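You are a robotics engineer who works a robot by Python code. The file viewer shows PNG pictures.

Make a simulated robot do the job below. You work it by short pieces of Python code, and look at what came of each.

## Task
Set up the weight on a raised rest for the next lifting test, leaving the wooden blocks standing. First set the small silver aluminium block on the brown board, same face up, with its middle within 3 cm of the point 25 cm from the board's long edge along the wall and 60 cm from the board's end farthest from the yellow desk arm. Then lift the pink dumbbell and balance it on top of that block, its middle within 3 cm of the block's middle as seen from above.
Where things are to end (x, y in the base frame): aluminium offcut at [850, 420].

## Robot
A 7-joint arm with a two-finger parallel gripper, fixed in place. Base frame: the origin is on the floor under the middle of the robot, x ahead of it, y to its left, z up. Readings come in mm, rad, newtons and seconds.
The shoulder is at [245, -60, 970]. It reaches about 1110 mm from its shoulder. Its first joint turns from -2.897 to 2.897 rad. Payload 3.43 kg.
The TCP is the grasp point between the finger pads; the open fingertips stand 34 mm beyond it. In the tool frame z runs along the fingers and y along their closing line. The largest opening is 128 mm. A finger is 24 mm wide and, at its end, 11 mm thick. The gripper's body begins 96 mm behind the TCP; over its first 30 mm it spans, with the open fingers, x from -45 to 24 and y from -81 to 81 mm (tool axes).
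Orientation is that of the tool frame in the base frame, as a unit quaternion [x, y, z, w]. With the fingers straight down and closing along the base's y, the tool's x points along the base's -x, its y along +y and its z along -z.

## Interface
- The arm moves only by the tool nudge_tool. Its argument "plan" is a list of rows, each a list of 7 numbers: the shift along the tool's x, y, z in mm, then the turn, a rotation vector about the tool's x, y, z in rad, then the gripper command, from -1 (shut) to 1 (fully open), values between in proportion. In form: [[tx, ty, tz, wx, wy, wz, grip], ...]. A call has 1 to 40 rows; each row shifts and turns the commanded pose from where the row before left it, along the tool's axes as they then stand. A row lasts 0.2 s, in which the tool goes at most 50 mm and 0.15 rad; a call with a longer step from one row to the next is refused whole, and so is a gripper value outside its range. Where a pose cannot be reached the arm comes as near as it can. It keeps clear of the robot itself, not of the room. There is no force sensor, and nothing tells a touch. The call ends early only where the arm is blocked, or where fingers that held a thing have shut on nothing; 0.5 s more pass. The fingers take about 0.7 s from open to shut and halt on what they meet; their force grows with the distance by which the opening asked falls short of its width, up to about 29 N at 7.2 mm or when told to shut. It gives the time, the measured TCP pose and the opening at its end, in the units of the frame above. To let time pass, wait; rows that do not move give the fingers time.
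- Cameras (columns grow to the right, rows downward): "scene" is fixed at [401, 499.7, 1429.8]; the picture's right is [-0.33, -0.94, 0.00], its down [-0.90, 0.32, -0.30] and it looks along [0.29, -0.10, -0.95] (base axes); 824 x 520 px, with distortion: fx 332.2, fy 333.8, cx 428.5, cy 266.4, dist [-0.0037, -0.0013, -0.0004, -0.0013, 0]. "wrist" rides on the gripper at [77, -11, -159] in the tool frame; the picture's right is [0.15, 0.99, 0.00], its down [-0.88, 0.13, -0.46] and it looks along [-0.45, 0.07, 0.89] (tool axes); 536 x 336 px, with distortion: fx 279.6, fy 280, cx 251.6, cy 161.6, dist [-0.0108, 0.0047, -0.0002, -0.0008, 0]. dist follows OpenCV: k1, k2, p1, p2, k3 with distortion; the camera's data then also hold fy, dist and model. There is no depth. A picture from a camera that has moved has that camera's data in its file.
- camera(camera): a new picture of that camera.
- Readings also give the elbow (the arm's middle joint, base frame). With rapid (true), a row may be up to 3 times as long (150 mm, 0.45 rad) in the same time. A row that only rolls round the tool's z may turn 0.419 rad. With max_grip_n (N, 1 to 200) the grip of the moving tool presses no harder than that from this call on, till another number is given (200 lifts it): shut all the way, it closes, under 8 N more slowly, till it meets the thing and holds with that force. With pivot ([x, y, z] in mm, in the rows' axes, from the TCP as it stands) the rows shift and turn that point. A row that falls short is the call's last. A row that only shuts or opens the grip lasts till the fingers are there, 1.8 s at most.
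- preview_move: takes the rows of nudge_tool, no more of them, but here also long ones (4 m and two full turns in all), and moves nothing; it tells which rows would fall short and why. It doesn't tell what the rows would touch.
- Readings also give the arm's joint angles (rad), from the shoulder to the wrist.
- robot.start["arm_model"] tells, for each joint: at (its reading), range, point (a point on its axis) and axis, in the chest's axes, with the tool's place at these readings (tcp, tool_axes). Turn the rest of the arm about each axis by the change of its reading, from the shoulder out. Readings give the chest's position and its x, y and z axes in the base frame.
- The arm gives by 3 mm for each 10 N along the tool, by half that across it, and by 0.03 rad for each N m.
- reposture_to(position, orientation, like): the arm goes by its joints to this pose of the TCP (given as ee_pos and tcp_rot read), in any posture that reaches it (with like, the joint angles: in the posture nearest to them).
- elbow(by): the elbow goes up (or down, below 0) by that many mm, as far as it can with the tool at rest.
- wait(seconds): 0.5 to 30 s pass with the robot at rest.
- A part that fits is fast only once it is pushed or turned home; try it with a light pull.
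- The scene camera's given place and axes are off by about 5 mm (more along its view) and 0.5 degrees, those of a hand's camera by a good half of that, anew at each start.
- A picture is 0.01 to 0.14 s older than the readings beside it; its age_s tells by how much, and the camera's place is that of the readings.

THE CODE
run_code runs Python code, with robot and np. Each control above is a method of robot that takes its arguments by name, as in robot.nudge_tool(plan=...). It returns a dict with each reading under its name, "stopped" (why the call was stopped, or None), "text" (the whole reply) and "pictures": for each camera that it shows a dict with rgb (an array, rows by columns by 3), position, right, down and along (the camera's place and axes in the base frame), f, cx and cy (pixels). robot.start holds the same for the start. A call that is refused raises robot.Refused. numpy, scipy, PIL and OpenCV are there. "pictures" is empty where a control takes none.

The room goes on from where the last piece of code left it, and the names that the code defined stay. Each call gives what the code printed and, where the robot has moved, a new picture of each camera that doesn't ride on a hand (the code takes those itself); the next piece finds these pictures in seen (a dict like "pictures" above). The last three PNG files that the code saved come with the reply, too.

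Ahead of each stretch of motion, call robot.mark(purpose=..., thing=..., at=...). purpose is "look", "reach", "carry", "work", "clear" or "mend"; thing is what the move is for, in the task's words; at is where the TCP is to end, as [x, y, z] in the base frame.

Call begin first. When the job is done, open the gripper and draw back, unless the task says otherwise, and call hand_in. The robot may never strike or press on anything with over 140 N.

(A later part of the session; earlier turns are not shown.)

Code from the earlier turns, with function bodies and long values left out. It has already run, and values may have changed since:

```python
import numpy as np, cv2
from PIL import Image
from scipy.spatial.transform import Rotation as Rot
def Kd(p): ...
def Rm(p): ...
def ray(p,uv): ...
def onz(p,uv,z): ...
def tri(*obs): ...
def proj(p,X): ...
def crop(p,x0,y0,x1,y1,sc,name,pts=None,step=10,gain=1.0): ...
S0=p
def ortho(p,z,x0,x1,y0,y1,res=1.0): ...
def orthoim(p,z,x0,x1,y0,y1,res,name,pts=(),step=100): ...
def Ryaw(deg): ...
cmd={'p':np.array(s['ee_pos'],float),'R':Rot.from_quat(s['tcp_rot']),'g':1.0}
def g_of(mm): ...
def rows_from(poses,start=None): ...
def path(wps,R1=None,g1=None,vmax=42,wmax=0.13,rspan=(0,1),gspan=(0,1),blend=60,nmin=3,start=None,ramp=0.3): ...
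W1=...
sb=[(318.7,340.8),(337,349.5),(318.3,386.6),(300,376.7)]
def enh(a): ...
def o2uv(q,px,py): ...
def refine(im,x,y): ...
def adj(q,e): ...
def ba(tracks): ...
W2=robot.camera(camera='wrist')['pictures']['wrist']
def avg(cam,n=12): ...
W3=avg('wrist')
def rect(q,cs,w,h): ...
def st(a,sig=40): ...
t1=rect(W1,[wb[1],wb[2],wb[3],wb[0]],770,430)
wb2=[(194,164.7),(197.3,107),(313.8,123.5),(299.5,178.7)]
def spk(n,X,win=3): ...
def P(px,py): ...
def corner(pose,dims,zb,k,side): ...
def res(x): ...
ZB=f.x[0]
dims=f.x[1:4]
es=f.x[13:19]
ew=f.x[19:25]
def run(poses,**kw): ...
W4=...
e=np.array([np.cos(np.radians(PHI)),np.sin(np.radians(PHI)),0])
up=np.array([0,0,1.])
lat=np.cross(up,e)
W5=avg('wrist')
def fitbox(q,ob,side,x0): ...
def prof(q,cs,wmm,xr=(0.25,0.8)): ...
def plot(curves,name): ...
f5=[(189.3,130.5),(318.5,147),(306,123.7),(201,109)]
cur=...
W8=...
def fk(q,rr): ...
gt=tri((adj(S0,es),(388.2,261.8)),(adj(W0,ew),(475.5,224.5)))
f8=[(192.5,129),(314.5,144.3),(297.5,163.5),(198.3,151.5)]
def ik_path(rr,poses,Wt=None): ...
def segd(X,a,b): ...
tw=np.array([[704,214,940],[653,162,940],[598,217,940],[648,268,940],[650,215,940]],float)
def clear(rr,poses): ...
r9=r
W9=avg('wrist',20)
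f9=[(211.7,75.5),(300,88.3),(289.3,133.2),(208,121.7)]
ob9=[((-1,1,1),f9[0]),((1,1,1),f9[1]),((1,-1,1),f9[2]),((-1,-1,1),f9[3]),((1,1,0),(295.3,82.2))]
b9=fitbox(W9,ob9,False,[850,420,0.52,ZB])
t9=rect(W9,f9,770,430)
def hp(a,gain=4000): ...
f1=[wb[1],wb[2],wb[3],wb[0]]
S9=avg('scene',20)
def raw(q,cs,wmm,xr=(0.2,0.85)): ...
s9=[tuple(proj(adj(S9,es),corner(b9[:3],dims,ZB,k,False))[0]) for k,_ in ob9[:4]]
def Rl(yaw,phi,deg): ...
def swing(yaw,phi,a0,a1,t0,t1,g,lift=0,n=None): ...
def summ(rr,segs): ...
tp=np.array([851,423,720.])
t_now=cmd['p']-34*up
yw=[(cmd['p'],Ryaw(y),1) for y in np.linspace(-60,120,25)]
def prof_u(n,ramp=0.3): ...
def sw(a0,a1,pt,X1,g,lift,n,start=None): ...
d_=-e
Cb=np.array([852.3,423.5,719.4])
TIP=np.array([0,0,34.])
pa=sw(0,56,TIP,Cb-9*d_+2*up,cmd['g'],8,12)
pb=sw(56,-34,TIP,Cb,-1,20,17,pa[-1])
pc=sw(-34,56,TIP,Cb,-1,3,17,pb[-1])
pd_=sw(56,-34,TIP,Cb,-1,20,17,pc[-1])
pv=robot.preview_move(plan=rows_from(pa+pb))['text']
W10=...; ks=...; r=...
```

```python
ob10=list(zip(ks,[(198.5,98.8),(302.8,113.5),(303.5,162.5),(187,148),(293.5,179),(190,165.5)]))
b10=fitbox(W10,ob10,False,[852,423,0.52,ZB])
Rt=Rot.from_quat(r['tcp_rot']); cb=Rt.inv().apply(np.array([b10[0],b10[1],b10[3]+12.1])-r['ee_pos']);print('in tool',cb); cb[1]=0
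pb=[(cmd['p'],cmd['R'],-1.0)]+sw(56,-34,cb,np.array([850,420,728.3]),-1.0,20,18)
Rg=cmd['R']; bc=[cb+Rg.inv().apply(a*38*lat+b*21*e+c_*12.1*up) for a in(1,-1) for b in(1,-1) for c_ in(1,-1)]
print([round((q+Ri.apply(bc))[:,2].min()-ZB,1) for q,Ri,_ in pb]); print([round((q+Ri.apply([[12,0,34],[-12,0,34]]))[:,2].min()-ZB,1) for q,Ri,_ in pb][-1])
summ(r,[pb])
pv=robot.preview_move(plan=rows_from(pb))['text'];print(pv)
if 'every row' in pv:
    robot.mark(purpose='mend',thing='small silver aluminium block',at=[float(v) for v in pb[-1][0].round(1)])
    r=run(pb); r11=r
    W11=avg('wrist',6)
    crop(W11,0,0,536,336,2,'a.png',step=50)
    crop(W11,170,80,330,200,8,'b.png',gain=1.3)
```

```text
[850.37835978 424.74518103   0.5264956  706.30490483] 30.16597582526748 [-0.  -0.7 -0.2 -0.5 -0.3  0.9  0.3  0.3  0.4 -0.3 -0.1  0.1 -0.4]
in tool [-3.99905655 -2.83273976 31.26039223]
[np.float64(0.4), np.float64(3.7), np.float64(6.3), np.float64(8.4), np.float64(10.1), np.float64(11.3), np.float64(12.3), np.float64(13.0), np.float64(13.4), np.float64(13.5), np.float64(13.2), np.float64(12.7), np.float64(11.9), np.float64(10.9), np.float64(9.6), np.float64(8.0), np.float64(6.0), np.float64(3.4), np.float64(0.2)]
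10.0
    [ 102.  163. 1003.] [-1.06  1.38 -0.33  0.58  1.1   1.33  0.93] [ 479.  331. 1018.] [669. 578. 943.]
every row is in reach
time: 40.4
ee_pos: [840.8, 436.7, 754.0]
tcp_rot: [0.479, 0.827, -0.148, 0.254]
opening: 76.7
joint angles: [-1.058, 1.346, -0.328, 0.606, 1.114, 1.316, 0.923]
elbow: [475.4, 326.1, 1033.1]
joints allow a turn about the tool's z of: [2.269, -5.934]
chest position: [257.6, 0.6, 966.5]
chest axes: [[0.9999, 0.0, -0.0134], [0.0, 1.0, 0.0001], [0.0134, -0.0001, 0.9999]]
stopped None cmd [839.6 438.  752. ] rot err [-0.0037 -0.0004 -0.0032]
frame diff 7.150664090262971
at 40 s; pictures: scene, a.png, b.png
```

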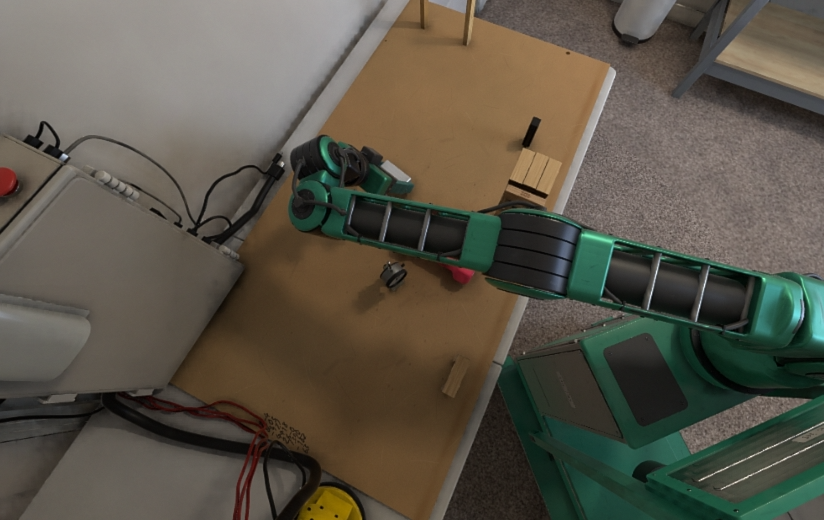

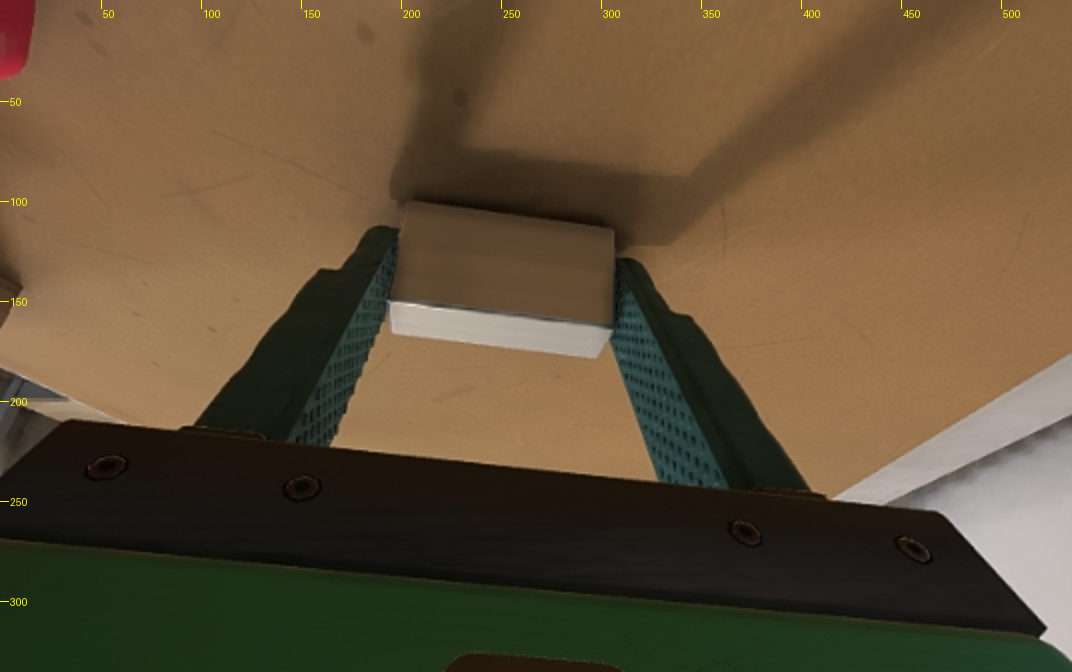

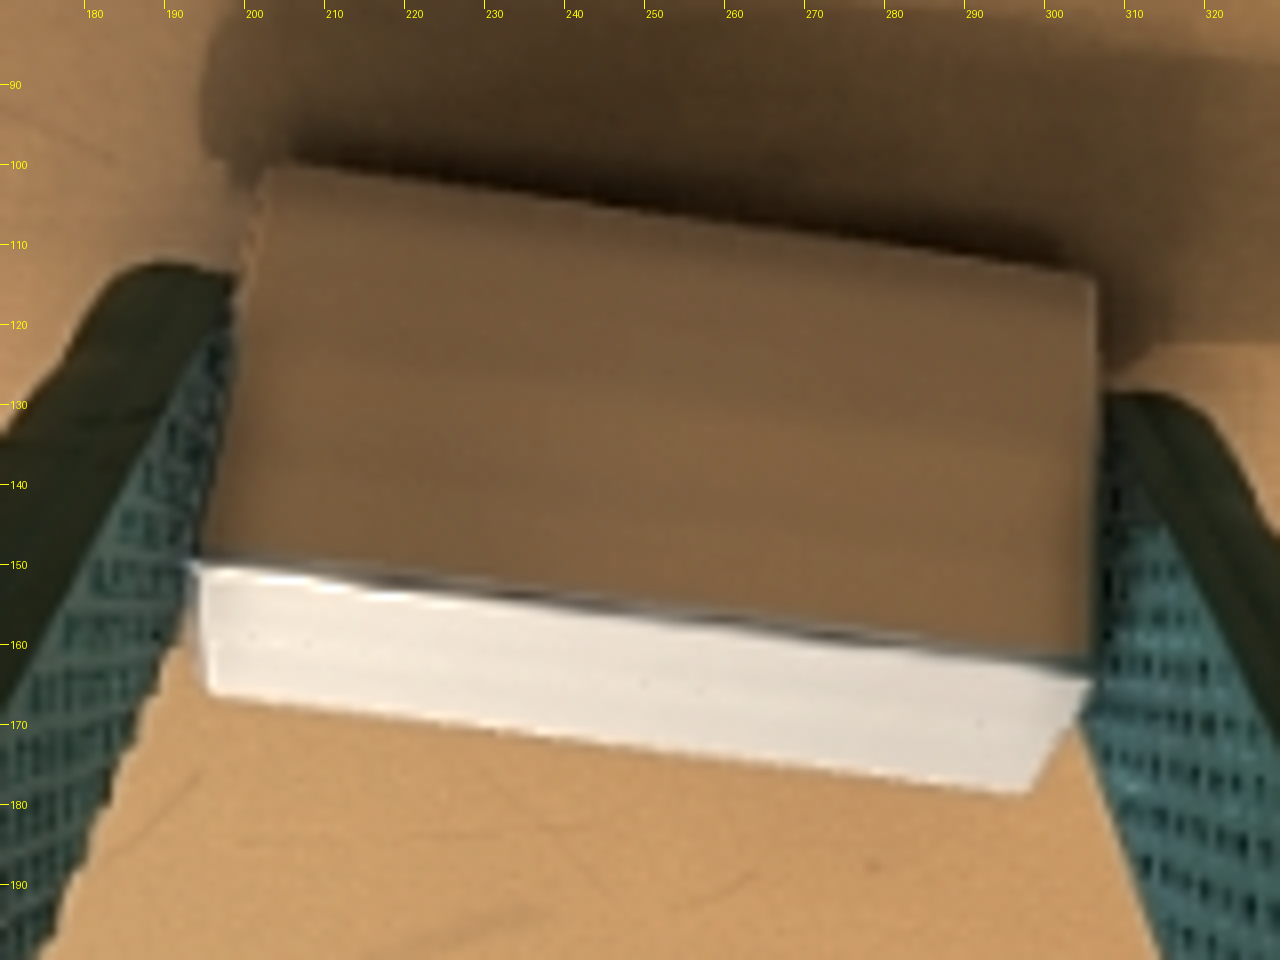

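```python
g=g_of(104)
pc=[(cmd['p'],cmd['R'],g)]+sw(-34,56,TIP,np.array([851,419,728.2])+1.5*e-7*up+[-3.5,2,0.5],g,4,17)
summ(r,[pc])
pv=robot.preview_move(plan=rows_from(pc))['text'];print(pv)
if 'every row' in pv:
    robot.mark(purpose='mend',thing='small silver aluminium block',at=[float(v) for v in pc[-1][0].round(1)])
    r=run(pc); r12=r
    W12=avg('wrist',20)
    crop(W12,0,0,536,336,2,'a.png',step=50)
    crop(W12,170,80,330,200,8,'b.png',gain=1.3,pts=proj(adj(W12,ew),[corner(np.r_[850,420,b9[2]],dims,ZB,k,True) for k in ks]))
```

```text
[ 118.  166. 1004.] [0.12 1.47 1.3  1.1  0.61 0.99 0.96] [ 701.  -73. 1004.] [916. 159. 951.]
every row is in reach
time: 44.7
ee_pos: [863.1, 395.8, 739.4]
tcp_rot: [0.441, 0.765, 0.232, -0.407]
opening: 103.4
joint angles: [0.096, 1.464, 1.292, 1.101, 0.59, 0.981, 0.974]
elbow: [700.5, -64.4, 1009.1]
joints allow a turn about the tool's z of: [2.793, -5.411]
chest position: [258.0, 0.7, 966.4]
chest axes: [[0.9999, 0.0, -0.0138], [0.0, 1.0, 0.0], [0.0138, 0.0, 0.9999]]
stopped None cmd [860.8 397.9 740.7] rot err [-0.0036  0.0026  0.0035]
frame diff 7.107866545249941
at 45 s; pictures: scene, a.png, b.png
```

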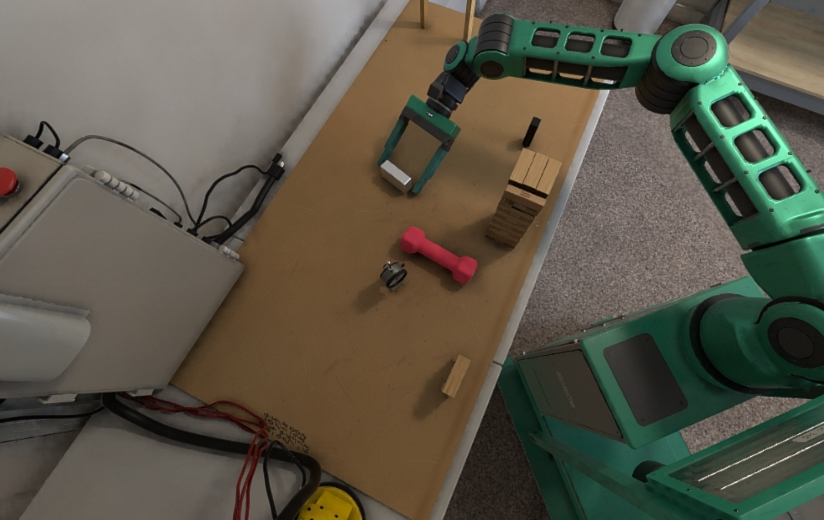

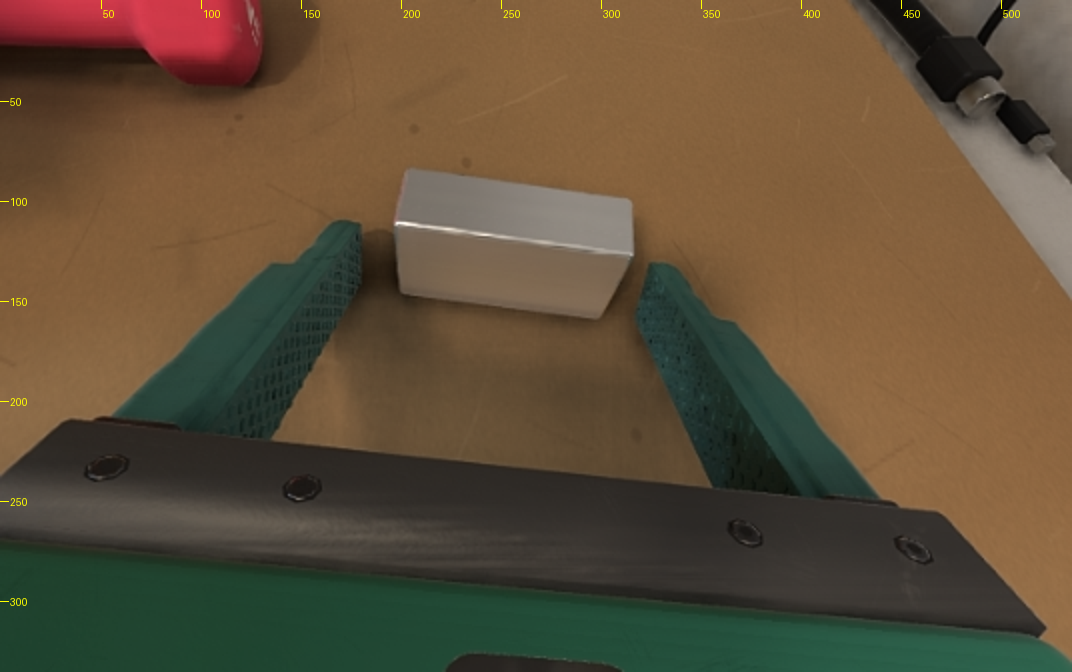

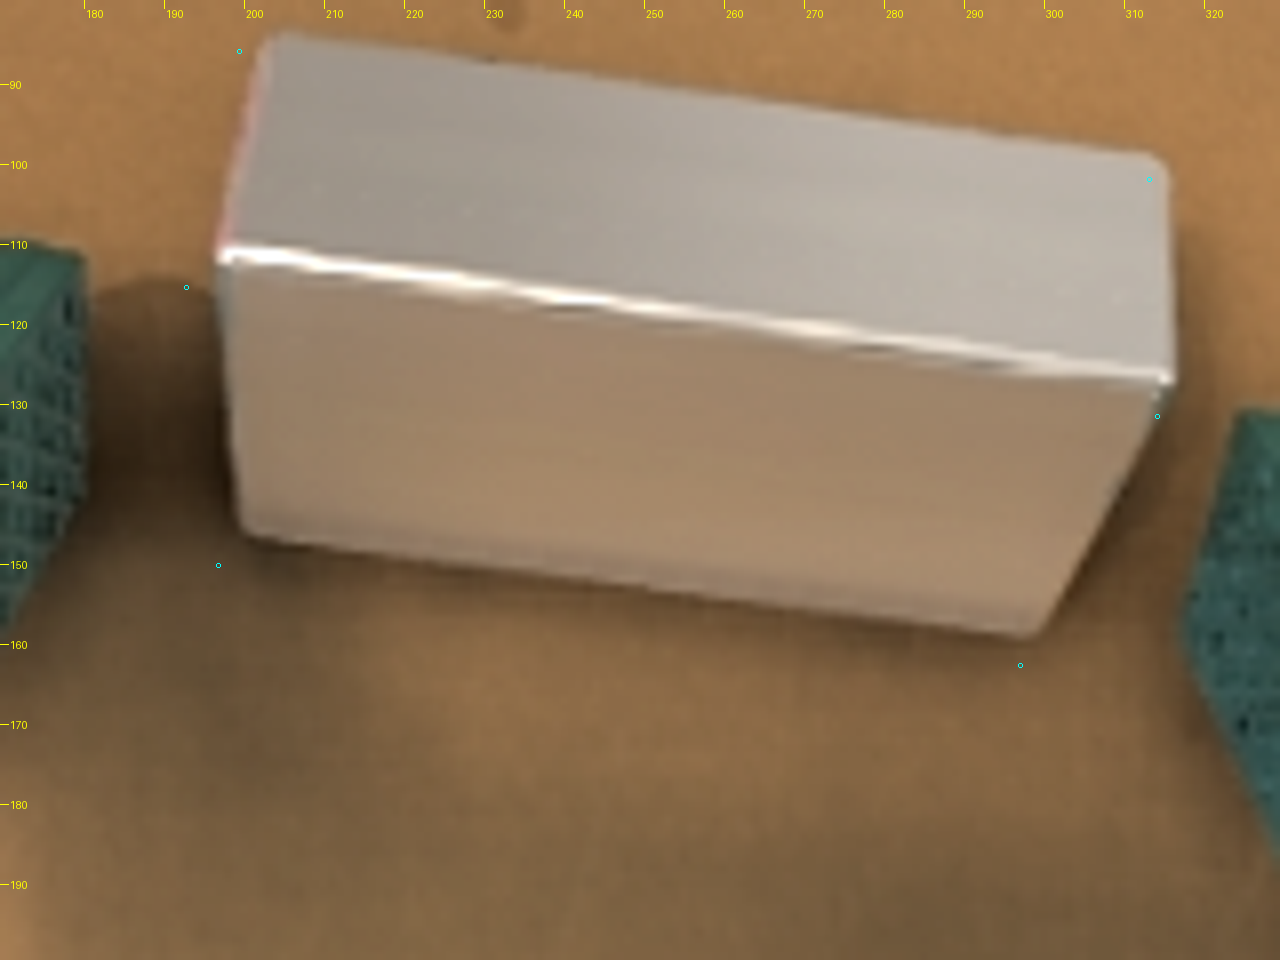

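```python
ob12=list(zip(ks,[(202.5,82.8),(315.3,98.8),(316.3,127.7),(196,111.5),(298.8,159.7),(199.5,146.3)]))
b12=fitbox(W12,ob12,True,[852,423,0.52,ZB])
Rt=Rot.from_quat(r['tcp_rot']); Cn=np.array([b12[0],b12[1],b12[3]+21.05]); cb=Rt.inv().apply(Cn-r['ee_pos']);print('in tool',cb)
tipw=np.array(r['ee_pos'])+Rt.apply(TIP); print('a0',(tipw-Cn)@d_,'b0',(tipw-Cn)[2])
o=dict(ob12); f12=[o[(-1,-1,1)],o[(1,-1,1)],o[(1,-1,0)],o[(-1,-1,0)]]
plot([('orig top W1',prof(W1,f1,42)),cur[1],('W12 upper->lower',prof(W12,f12,42)),('raw W1',raw(W1,f1,42)),('raw W12',raw(W12,f12,42))],'a.png')
```

```text
[849.67059189 423.47730336   0.52169928 707.05010583] 29.891167014126836 [ 0.1 -0.3 -0.1 -0.  -0.   0.2  0.1 -0.1  0.1 -0.2 -0.1  0.3 -0. ]
in tool [ 7.85127984  2.35970837 31.73104021]
a0 2.5316875196179045 b0 -7.763679019822121
at 45 s; pictures: a.png
```

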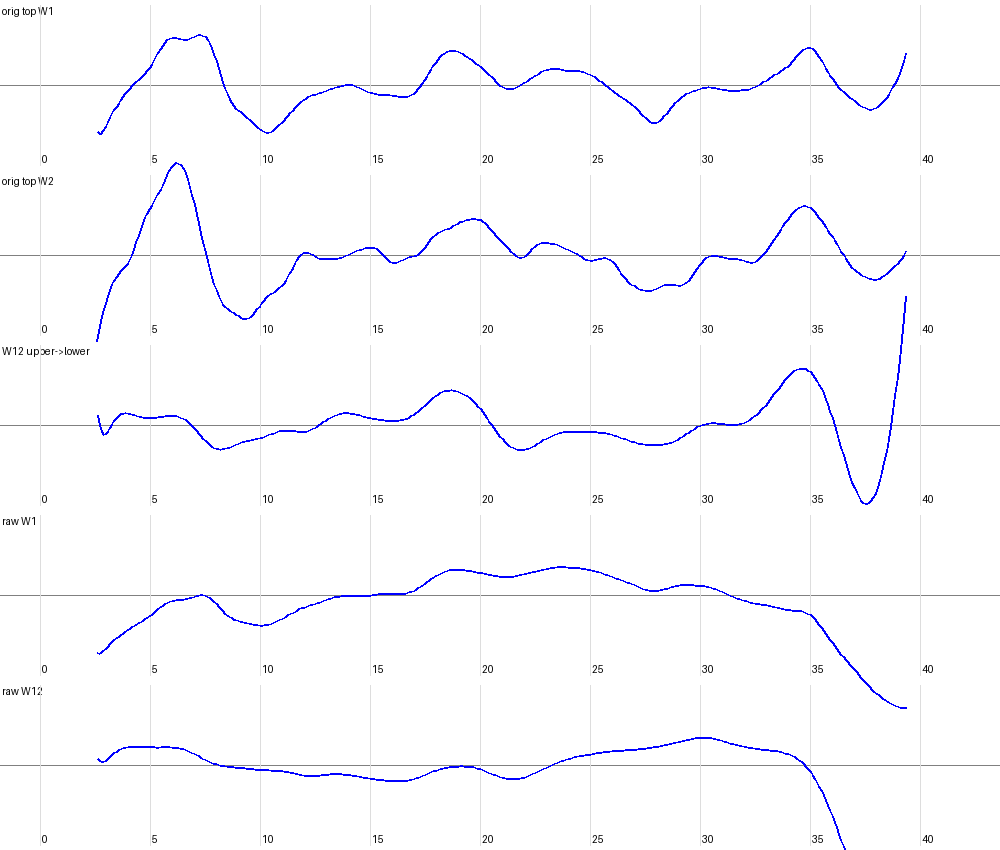

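```python
p1=cmd['p']+3.3*e
cb=Rt.inv().apply(Cn-r['ee_pos']-3.3*e); cb[1]=0
pd_=[(p1,cmd['R'],cmd['g']),(p1,cmd['R'],-1.0)]+sw(56,-34,cb,np.array([849,419,718.8]),-1.0,22,18,(p1,cmd['R']))
Rg=cmd['R']; bc=[cb+Rg.inv().apply(a*38*lat+b*12.1*e+c_*21*up) for a in(1,-1) for b in(1,-1) for c_ in(1,-1)]
print(np.round([(q+Ri.apply(bc))[:,2].min()-ZB for q,Ri,_ in pd_],1)); print([round((q+Ri.apply([[12,0,34],[-12,0,34]]))[:,2].min()-ZB,1) for q,Ri,_ in pd_][-1])
summ(r,[pd_])
pv=robot.preview_move(plan=rows_from(pd_))['text'];print(pv)
if 'every row' in pv:
    robot.mark(purpose='mend',thing='small silver aluminium block',at=[float(v) for v in pd_[-1][0].round(1)])
    r=run(pd_); r13=r
    W13=avg('wrist',6)
    crop(W13,0,0,536,336,2,'a.png',step=50)
    crop(W13,170,80,330,200,8,'b.png',gain=1.1)
```

```text
[ 1.4  1.4  4.9  7.8 10.  11.7 13.1 14.2 15.  15.5 15.7 15.4 14.8 13.8
 12.5 10.9  8.8  6.3  3.2 -0.4]
4.2
    [ 101.  166. 1007.] [-1.04  1.37 -0.26  0.6   1.16  1.25  0.89] [ 484.  327. 1022.] [672. 574. 941.]
every row is in reach
time: 49.5
ee_pos: [842.7, 428.0, 750.2]
tcp_rot: [0.478, 0.828, -0.15, 0.252]
opening: 76.6
joint angles: [-1.037, 1.333, -0.272, 0.63, 1.152, 1.262, 0.887]
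elbow: [486.0, 324.4, 1036.3]
joints allow a turn about the tool's z of: [2.269, -5.934]
chest position: [257.7, 0.6, 966.5]
chest axes: [[0.9999, 0.0, -0.0135], [0.0, 1.0, 0.0001], [0.0135, -0.0001, 0.9999]]
stopped None cmd [843.4 428.7 746.2] rot err [-0.0053  0.0056 -0.0022]
frame diff 5.13328447050462
at 49 s; pictures: scene, a.png, b.png
```

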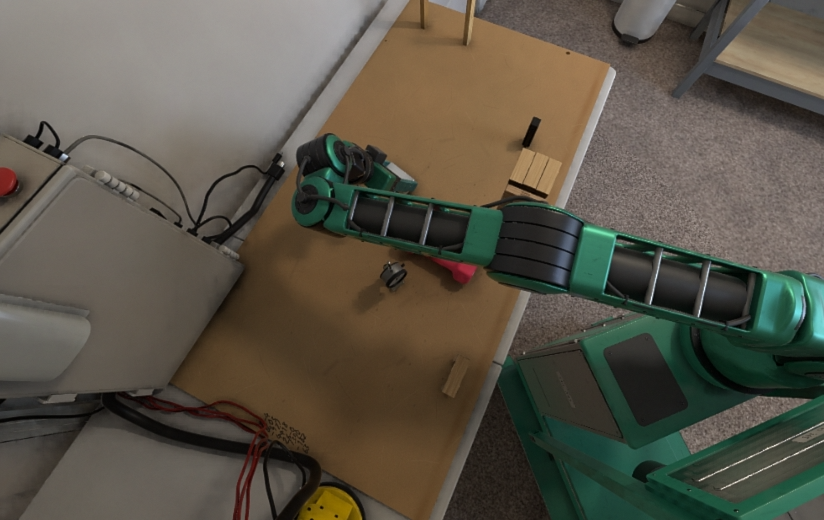

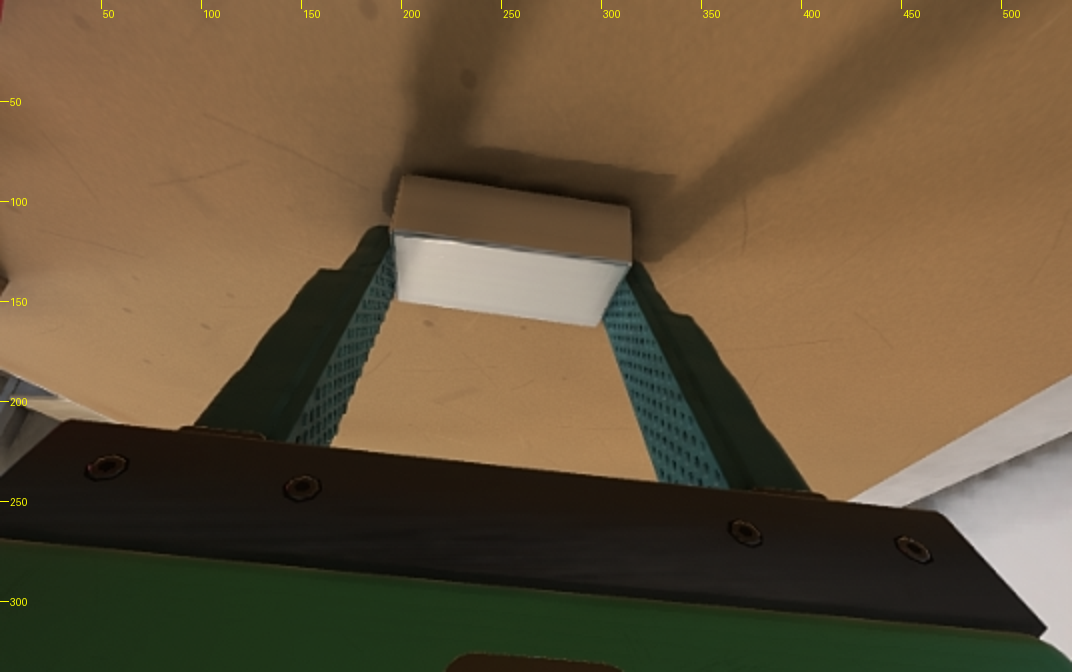

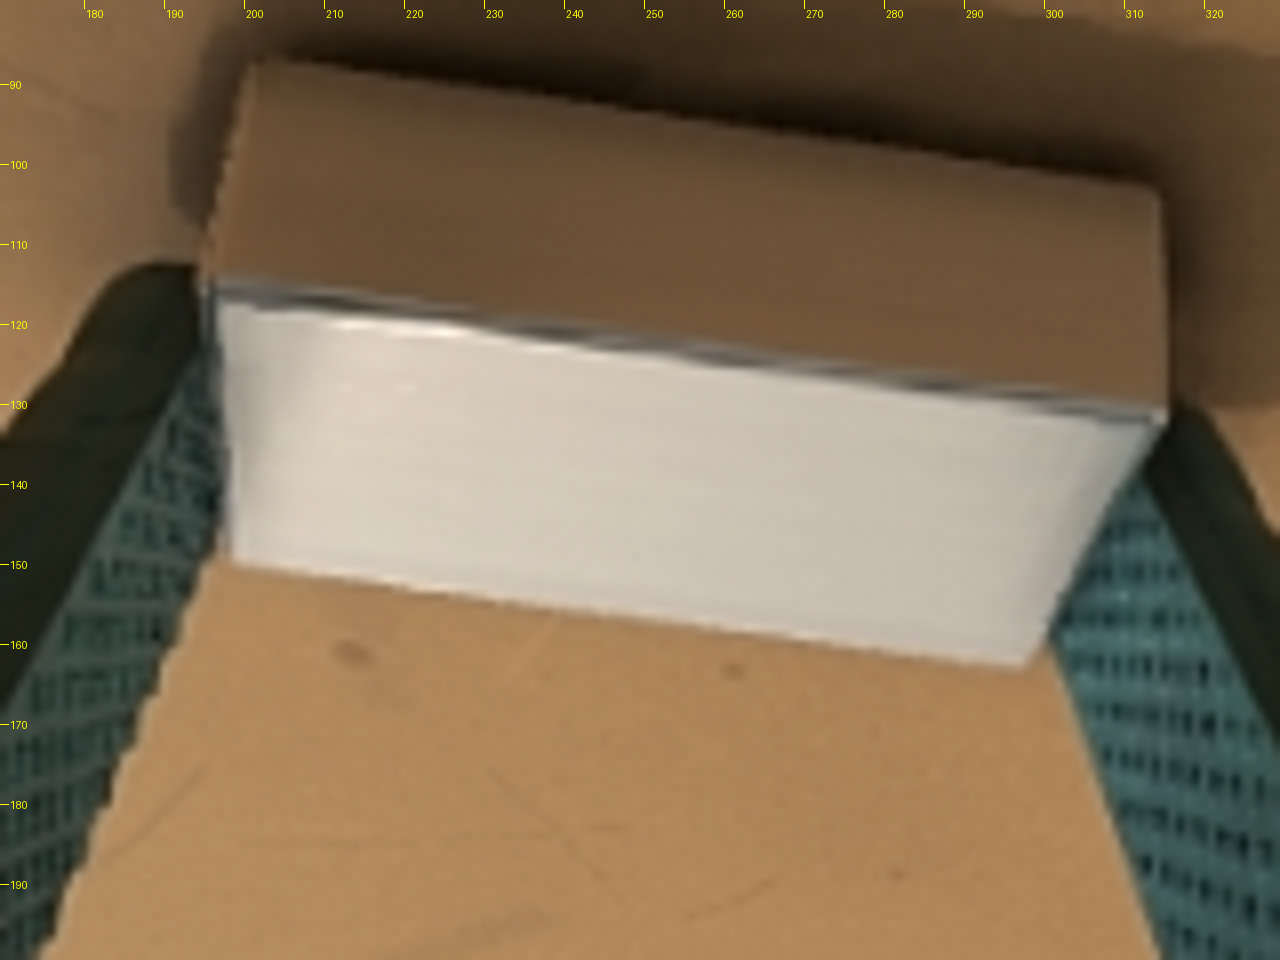

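```python
def pink(q):
    a=q.get('flt',q['rgb']).astype(np.float32); return (a[...,0]-a[...,1])/(a[...,0]+a[...,1]+1)
oo=ortho(adj(S9,es),733,520,760,270,560,0.5).astype(np.float32); m=(oo[...,0]-oo[...,1])/(oo[...,0]+oo[...,1]+1)>0.38
ii,jj=np.nonzero(m); XY=np.c_[760-ii*.5,560-jj*.5]; Dc=XY.mean(0); ev=np.linalg.eigh(np.cov(XY.T))[1][:,1]; Dyaw=np.degrees(np.arctan(ev[1]/ev[0])); print(Dc,Dyaw)
g=g_of(104); st0={'p':cmd['p']-1.5*up,'R':cmd['R'],'g':g}
pe=[(st0['p'],cmd['R'],-1.0),(st0['p'],cmd['R'],g)]+path([(840,430,850),(680,398,872),(Dc[0],Dc[1],850),(Dc[0],Dc[1],830)],Ryaw(Dyaw),g_of(72),rspan=(0.14,0.85),gspan=(0.4,0.7),start=st0,blend=55,vmax=32,wmax=0.14)
summ(r,[pe]); print(len(pe))
for q,Ri,gg in pe[:10]: print((q+Ri.apply(TIP)).round(),np.degrees((Ri*cmd['R'].inv()).magnitude()).round())
pv=robot.preview_move(plan=rows_from(pe))['text'];print(pv)
```

```text
[628.98787588 399.85363441] 40.121618085997724
    [ 117.  178. 1038.] [-0.57  0.59  0.45  1.76  0.34  0.8   0.01] [ 473.  109. 1329.] [ 590.  351. 1153.]
32
[853. 412. 717.] 0.0
[853. 412. 717.] 0.0
[853. 412. 718.] 0.0
[853. 412. 721.] 0.0
[853. 412. 727.] 0.0
[852. 412. 735.] 0.0
[852. 413. 745.] 0.0
[852. 413. 756.] 0.0
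[851. 413. 768.] 2.0
[850. 414. 781.] 6.0
every row is in reach
at 49 s; pictures: scene
```

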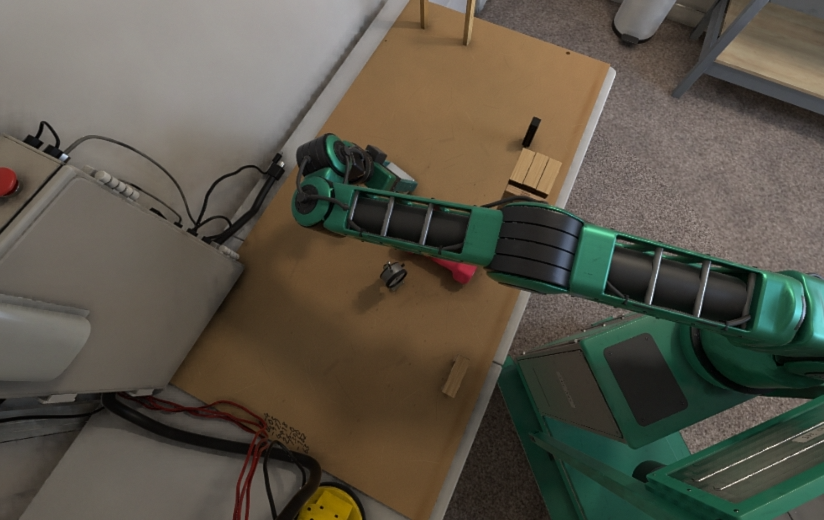

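```python
hb=[((-18,18),(-75,75),(-96,34)),((-45,30),(-81,81),(-175,-96)),((-80,-30),(-25,25),(-190,-120)),((30,110),(-45,30),(-215,-135)),((-60,60),(-60,60),(-310,-175))]
obs={'gauge':np.array([[602,506,z] for z in range(820,866,5)]+[[602+30*np.cos(a),506+30*np.sin(a),z] for a in np.linspace(0,6.28,12) for z in(760,790,820)]),
     'tower':np.array([[*(tw[i,:2]*(1-t)+tw[(i+1)%4,:2]*t),z] for i in range(4) for t in np.linspace(0,1,6) for z in range(720,941,20)])}
def hclear(poses):
    for n,O in obs.items():
        o=[]
        for q,Ri,gg in poses:
            L=Ri.inv().apply(O-q); hw=(gg+1)*32+24
            B=[((-18,18),(-hw,hw),(-96,34))]+hb[1:]
            o.append(min(np.linalg.norm(np.maximum(0,np.maximum(np.array(b)[:,0]-L,L-np.array(b)[:,1])),axis=1).min() for b in B))
        print(n,'min clearance',round(min(o)),'row',int(np.argmin(o)))
        yield min(o)
cl=list(hclear(pe))
if min(cl)>35:
    robot.mark(purpose='clear',thing='small silver aluminium block',at=[float(v) for v in pe[1][0].round(1)])
    r=run(pe[:2])
    robot.mark(purpose='reach',thing='pink dumbbell',at=[float(Dc[0].round(1)),float(Dc[1].round(1)),754])
    r=run(pe[2:]); r14=r
    robot.camera(camera='wrist'); W14=avg('wrist',12); S14=avg('scene',8)
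    crop(W14,0,0,536,336,2,'a.png',step=50)
    crop(W14,170,0,330,215,5,'b.png',gain=1.1)
```

```text
gauge min clearance 20 row 29
tower min clearance 52 row 29
at 49 s; pictures: none, as the robot has not moved
```

```python
Dh=np.array([630.,397.5])
pe=[(st0['p'],cmd['R'],-1.0),(st0['p'],cmd['R'],g)]+path([(840,430,850),(680,394,872),(Dh[0],Dh[1],850),(Dh[0],Dh[1],830)],Ryaw(39.5),g_of(60),rspan=(0.14,0.85),gspan=(0.4,0.7),start=st0,blend=55,vmax=32,wmax=0.14)
cl=list(hclear(pe))
pv=robot.preview_move(plan=rows_from(pe))['text'];print(pv)
if min(cl)>24 and 'every row' in pv:
    robot.mark(purpose='clear',thing='small silver aluminium block',at=[float(v) for v in pe[1][0].round(1)])
    r=run(pe[:2])
    robot.mark(purpose='reach',thing='pink dumbbell',at=[630,397.5,754])
    r=run(pe[2:]); r14=r
    robot.camera(camera='wrist'); W14=avg('wrist',12); S14=avg('scene',8)
    crop(W14,0,0,536,336,2,'a.png',step=50)
    crop(W14,170,0,330,225,5,'b.png',gain=1.1)
```

```text
gauge min clearance 28 row 29
tower min clearance 49 row 29
every row is in reach
time: 50.7
ee_pos: [842.5, 428.1, 745.0]
tcp_rot: [0.478, 0.828, -0.147, 0.254]
opening: 103.1
joint angles: [-1.033, 1.337, -0.248, 0.632, 1.166, 1.236, 0.89]
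elbow: [485.2, 321.8, 1036.6]
joints allow a turn about the tool's z of: [2.269, -6.109]
chest position: [257.8, 0.7, 966.5]
chest axes: [[0.9999, 0.0, -0.0136], [0.0, 1.0, 0.0], [0.0136, 0.0, 0.9999]]
stopped None cmd [843.4 428.7 744.7] rot err [-0.0022 -0.0006 -0.0001]
time: 57.5
ee_pos: [629.9, 396.4, 828.3]
tcp_rot: [-0.339, 0.941, 0.002, 0.002]
opening: 60.1
joint angles: [-0.595, 0.578, 0.464, 1.799, 0.363, 0.768, 0.044]
elbow: [464.5, 109.9, 1331.8]
joints allow a turn about the tool's z of: [3.316, -3.316]
chest position: [257.9, 0.7, 966.4]
chest axes: [[0.9999, 0.0, -0.0137], [0.0, 1.0, 0.0], [0.0137, 0.0, 0.9999]]
stopped None cmd [630.  397.5 830. ] rot err [ 0.0051 -0.0024  0.0022]
frame diff 5.05874644633973
frame diff 0.8156039955190441
at 58 s; pictures: scene, a.png, b.png
```

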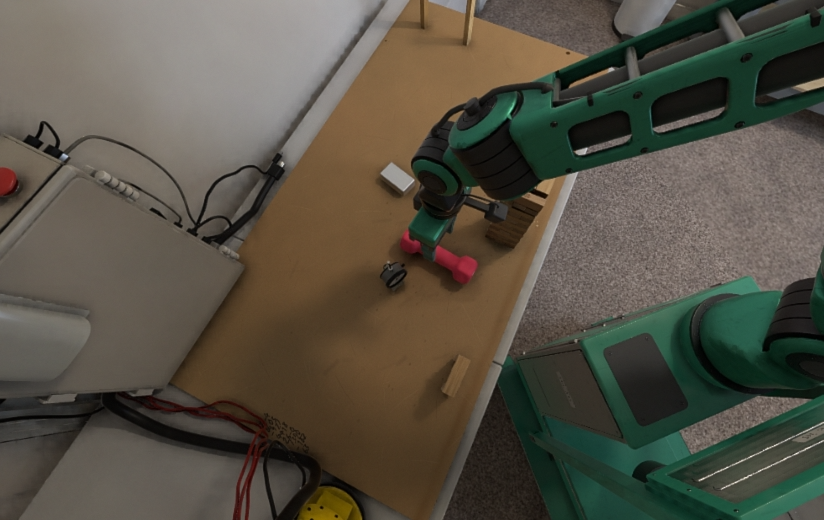

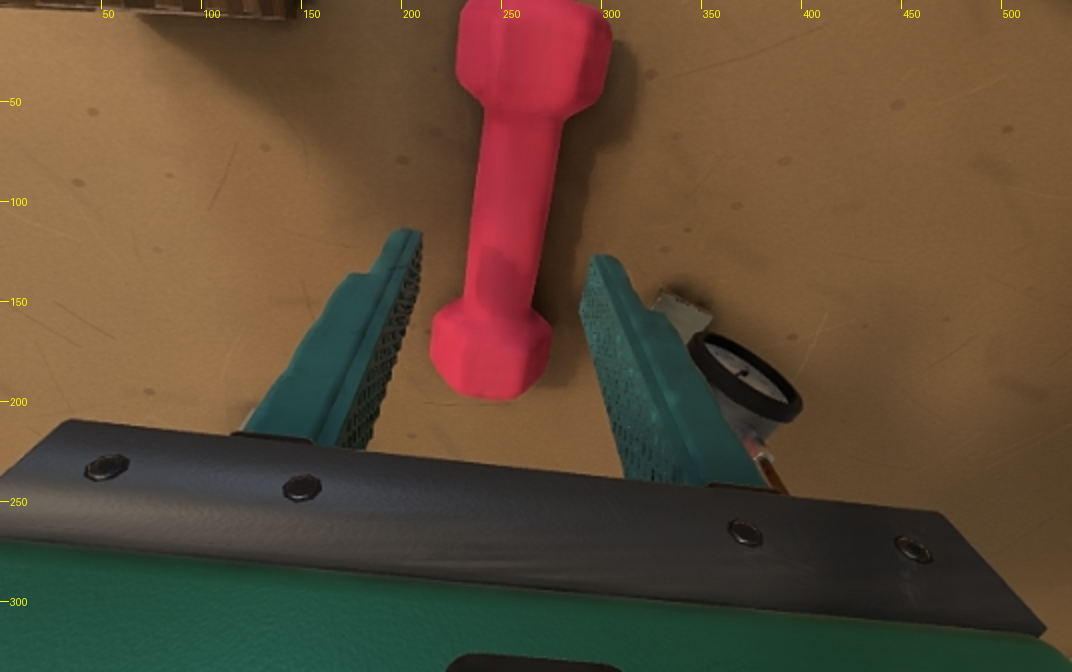

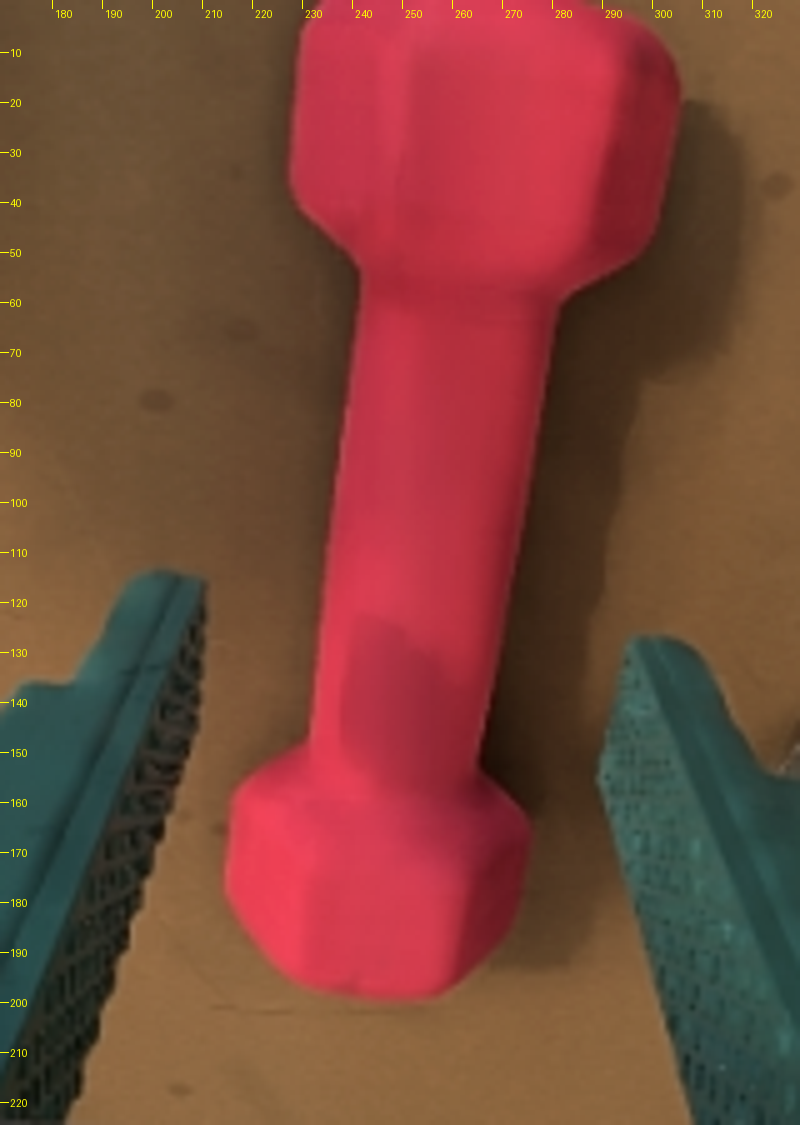

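```python
Wq=adj(W14,ew)
def orthoR(q,z,c0,yaw,L,Wd,res=0.25):
    u=np.array([np.cos(np.radians(yaw)),np.sin(np.radians(yaw))]);v=np.array([-u[1],u[0]])
    a=np.arange(-L,L,res);b=np.arange(-Wd,Wd,res);A,B=np.meshgrid(a,b)
    X=np.c_[c0[0]+A.ravel()*u[0]+B.ravel()*v[0],c0[1]+A.ravel()*u[1]+B.ravel()*v[1],np.full(A.size,z)]
    uv=proj(q,X).reshape(A.shape+(2,)).astype(np.float32)
    return a,b,cv2.remap(q.get('flt',q['rgb']).astype(np.float32),uv[...,0],uv[...,1],cv2.INTER_LINEAR)
a,b,oo=orthoR(Wq,733.5,Dh,39.5,110,50)
m=(oo[...,0]-oo[...,1])/(oo[...,0]+oo[...,1]+1)>0.38
for x_ in range(-90,101,5):
    j=np.argmin(abs(a-x_)); k=np.nonzero(m[:,j])[0]
    if len(k): print(x_,'w',b[k[-1]]-b[k[0]]+.25,'c',(b[k[-1]]+b[k[0]])/2)
Image.fromarray(oo.astype(np.uint8)).save('a.png')
nk=[onz(Wq,uv,733.5) for uv in [(241.7,53.5),(281.3,60),(231.3,148),(265.3,153)]];print(np.round(nk,1),np.mean(nk,0))
crop(S14,372,155,422,205,16,'b.png',step=5,gain=1.2,pts=proj(adj(S14,es),[corner(np.r_[850,420,b9[2]],dims,ZB,k,False) for k in ks[:4]]))
```

```text
-90 w 14.75 c 11.25
-85 w 56.0 c -0.125
-80 w 60.5 c 0.375
-75 w 61.25 c 0.5
-70 w 61.75 c 0.5
-65 w 61.5 c 0.625
-60 w 61.5 c 0.625
-55 w 56.5 c 0.625
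-50 w 43.75 c 1.25
-45 w 35.5 c 0.875
-40 w 35.0 c 0.875
-35 w 35.25 c 1.0
-30 w 35.5 c 0.875
-25 w 35.5 c 0.875
-20 w 35.75 c 1.0
-15 w 35.75 c 1.0
-10 w 36.25 c 1.0
-5 w 36.0 c 1.125
0 w 36.25 c 1.0
5 w 35.75 c 1.0
10 w 35.5 c 1.125
15 w 35.75 c 1.0
20 w 36.0 c 1.375
25 w 36.0 c 1.375
30 w 36.0 c 1.625
35 w 35.75 c 1.75
40 w 36.5 c 1.625
45 w 46.75 c 1.5
50 w 56.5 c 1.375
55 w 61.0 c 0.875
60 w 61.75 c 1.0
65 w 61.25 c 1.0
70 w 61.5 c 1.125
75 w 60.75 c 1.0
80 w 58.25 c 1.25
85 w 52.75 c 1.25
90 w 45.5 c 1.625
95 w 37.0 c 2.125
100 w 2.75 c 5.0
[[604.2 354.9 733.5]
 [583.  381.3 733.5]
 [671.7 411.5 733.5]
 [650.6 438.2 733.5]] [627.37602053 396.44692724 733.5       ]
at 58 s; pictures: a.png, b.png
```

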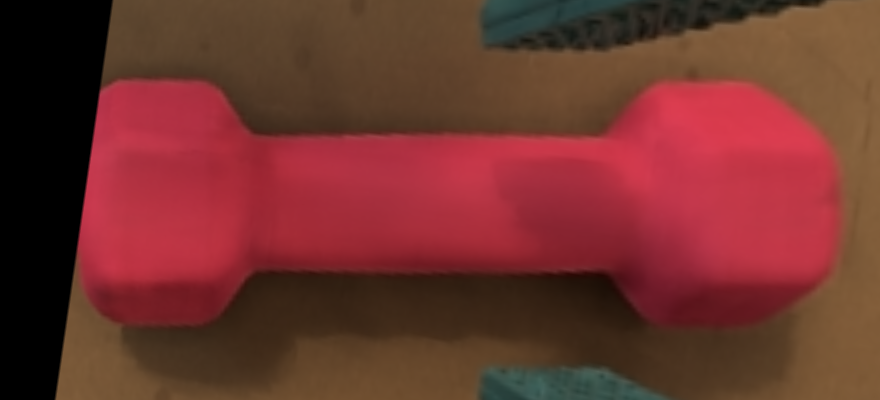

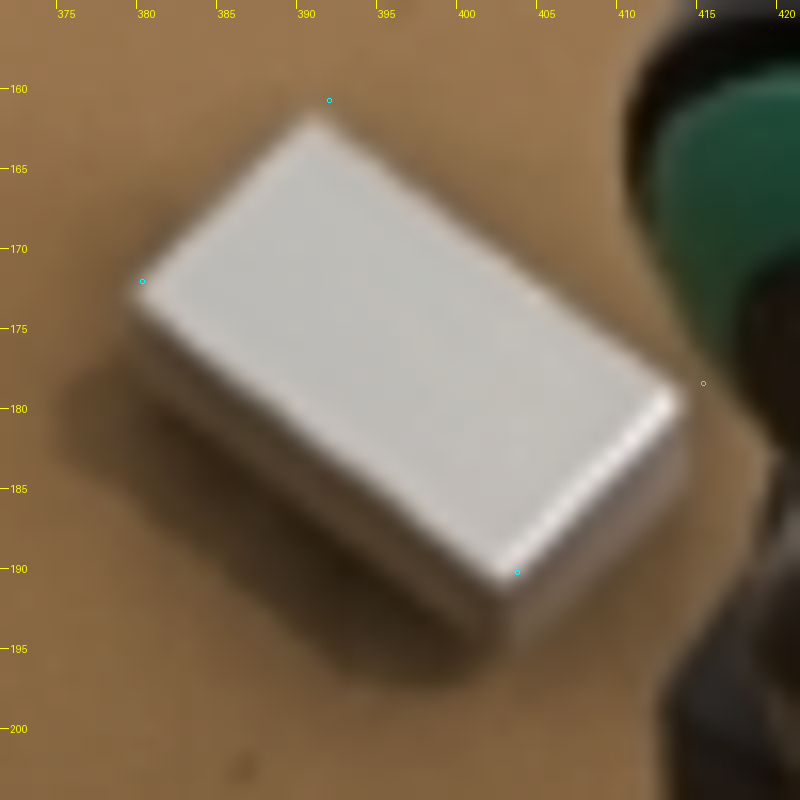

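```python
G=np.array([627.3,396.8,754.3])
ps=path([G],Ryaw(40),vmax=20)
ps+=[(G,ps[-1][1],-1.0)]
cl=list(hclear(ps)); summ(r,[ps])
robot.mark(purpose='reach',thing='pink dumbbell',at=[float(v) for v in G])
r=run(ps); r15=r
robot.camera(camera='wrist');robot.camera(camera='wrist'); W15=avg('wrist',8)
crop(W15,0,0,536,336,2,'a.png',step=50)
crop(W15,170,0,330,240,5,'b.png',gain=1.1,pts=proj(adj(W15,ew),nk))
```

```text
gauge min clearance 20 row 4
tower min clearance 48 row 4
    [ 264.  187. 1298.] [-0.61  0.69  0.45  1.83  0.36  0.63  0.05] [ 495.  139. 1298.] [ 575.  363. 1083.]
time: 59.9
ee_pos: [628.5, 397.3, 753.5]
tcp_rot: [-0.342, 0.94, 0.003, 0.001]
opening: 33.7
joint angles: [-0.614, 0.691, 0.442, 1.831, 0.354, 0.627, 0.049]
elbow: [495.7, 136.4, 1297.2]
joints allow a turn about the tool's z of: [3.142, -3.316]
chest position: [257.9, 0.8, 966.4]
chest axes: [[0.9999, 0.0, -0.0138], [0.0, 1.0, -0.0001], [0.0138, 0.0001, 0.9999]]
stopped None cmd [627.3 396.8 754.3] rot err [ 0.0063  0.0002 -0.0002]
frame diff 5.3050835850509355
at 60 s; pictures: scene, a.png, b.png
```

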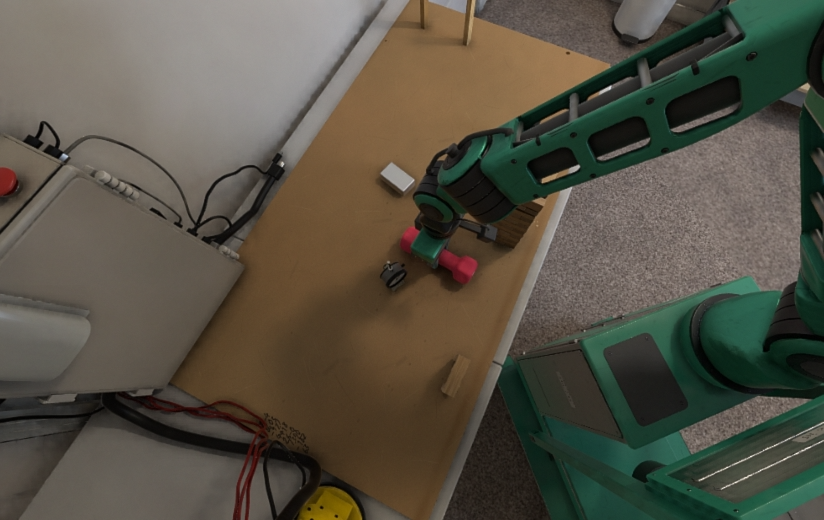

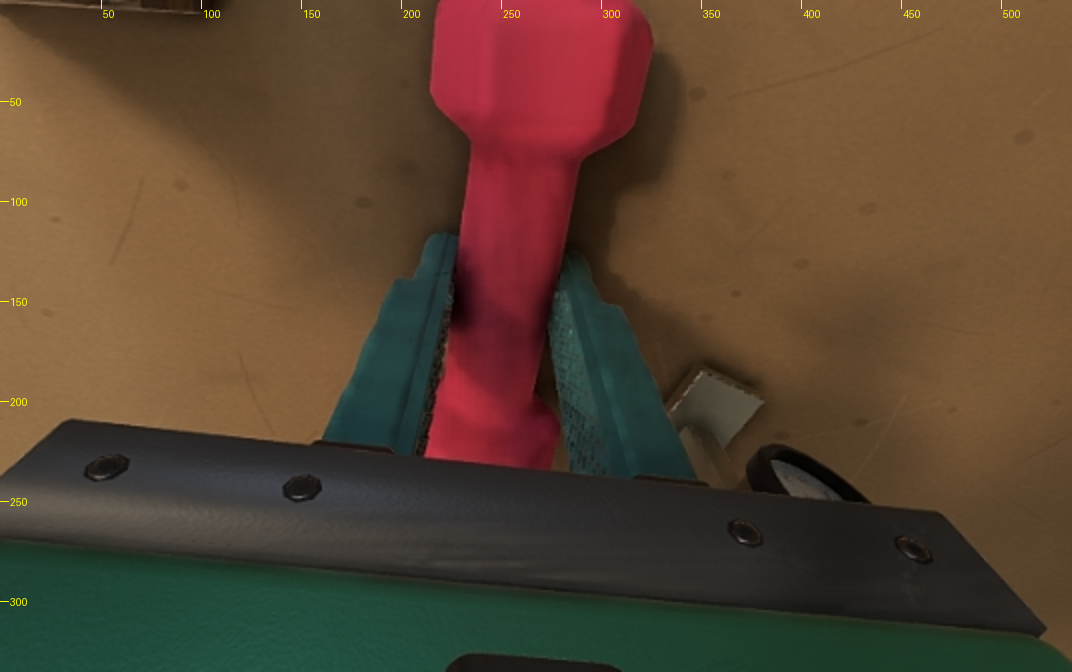

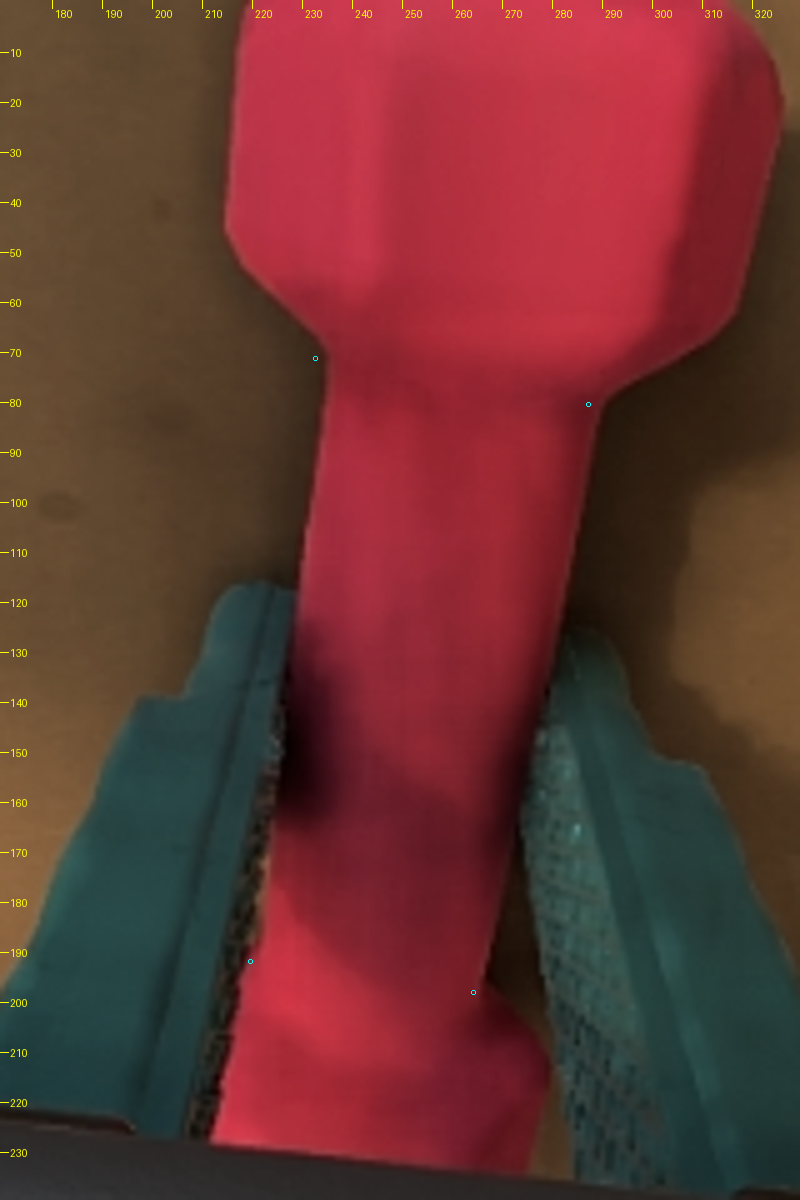

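```python
ps=path([(629,395,806),(740,400,808),(849.5,421.5,806),(849.5,421.5,781)],Ryaw(120),rspan=(0.3,0.9),blend=28,vmax=20,wmax=0.12)
cl=list(hclear(ps)); summ(r,[ps])
pv=robot.preview_move(plan=rows_from(ps))['text'];print(len(ps),pv)
if 'every row' in pv and cl[0]>=19 and cl[1]>35:
    robot.mark(purpose='carry',thing='pink dumbbell',at=[849.5,421.5,768])
    r=run(ps); r16=r
    robot.camera(camera='wrist');robot.camera(camera='wrist'); W16=avg('wrist',8);S16=avg('scene',6)
    crop(W16,0,0,536,336,2,'a.png',step=50)
    crop(W16,170,0,330,240,5,'b.png',gain=1.1,pts=proj(adj(W16,ew),[corner(np.r_[850,420,b9[2]],dims,ZB,k,False) for k in ks[:4]]))
```

```text
gauge min clearance 20 row 0
tower min clearance 22 row 11
    [ 264.  188. 1208.] [-0.66  0.93 -0.    1.16 -0.02  1.03 -1.42] [ 553.  180. 1208.] [ 787.  361. 1084.]
31 every row is in reach
at 60 s; pictures: scene
```

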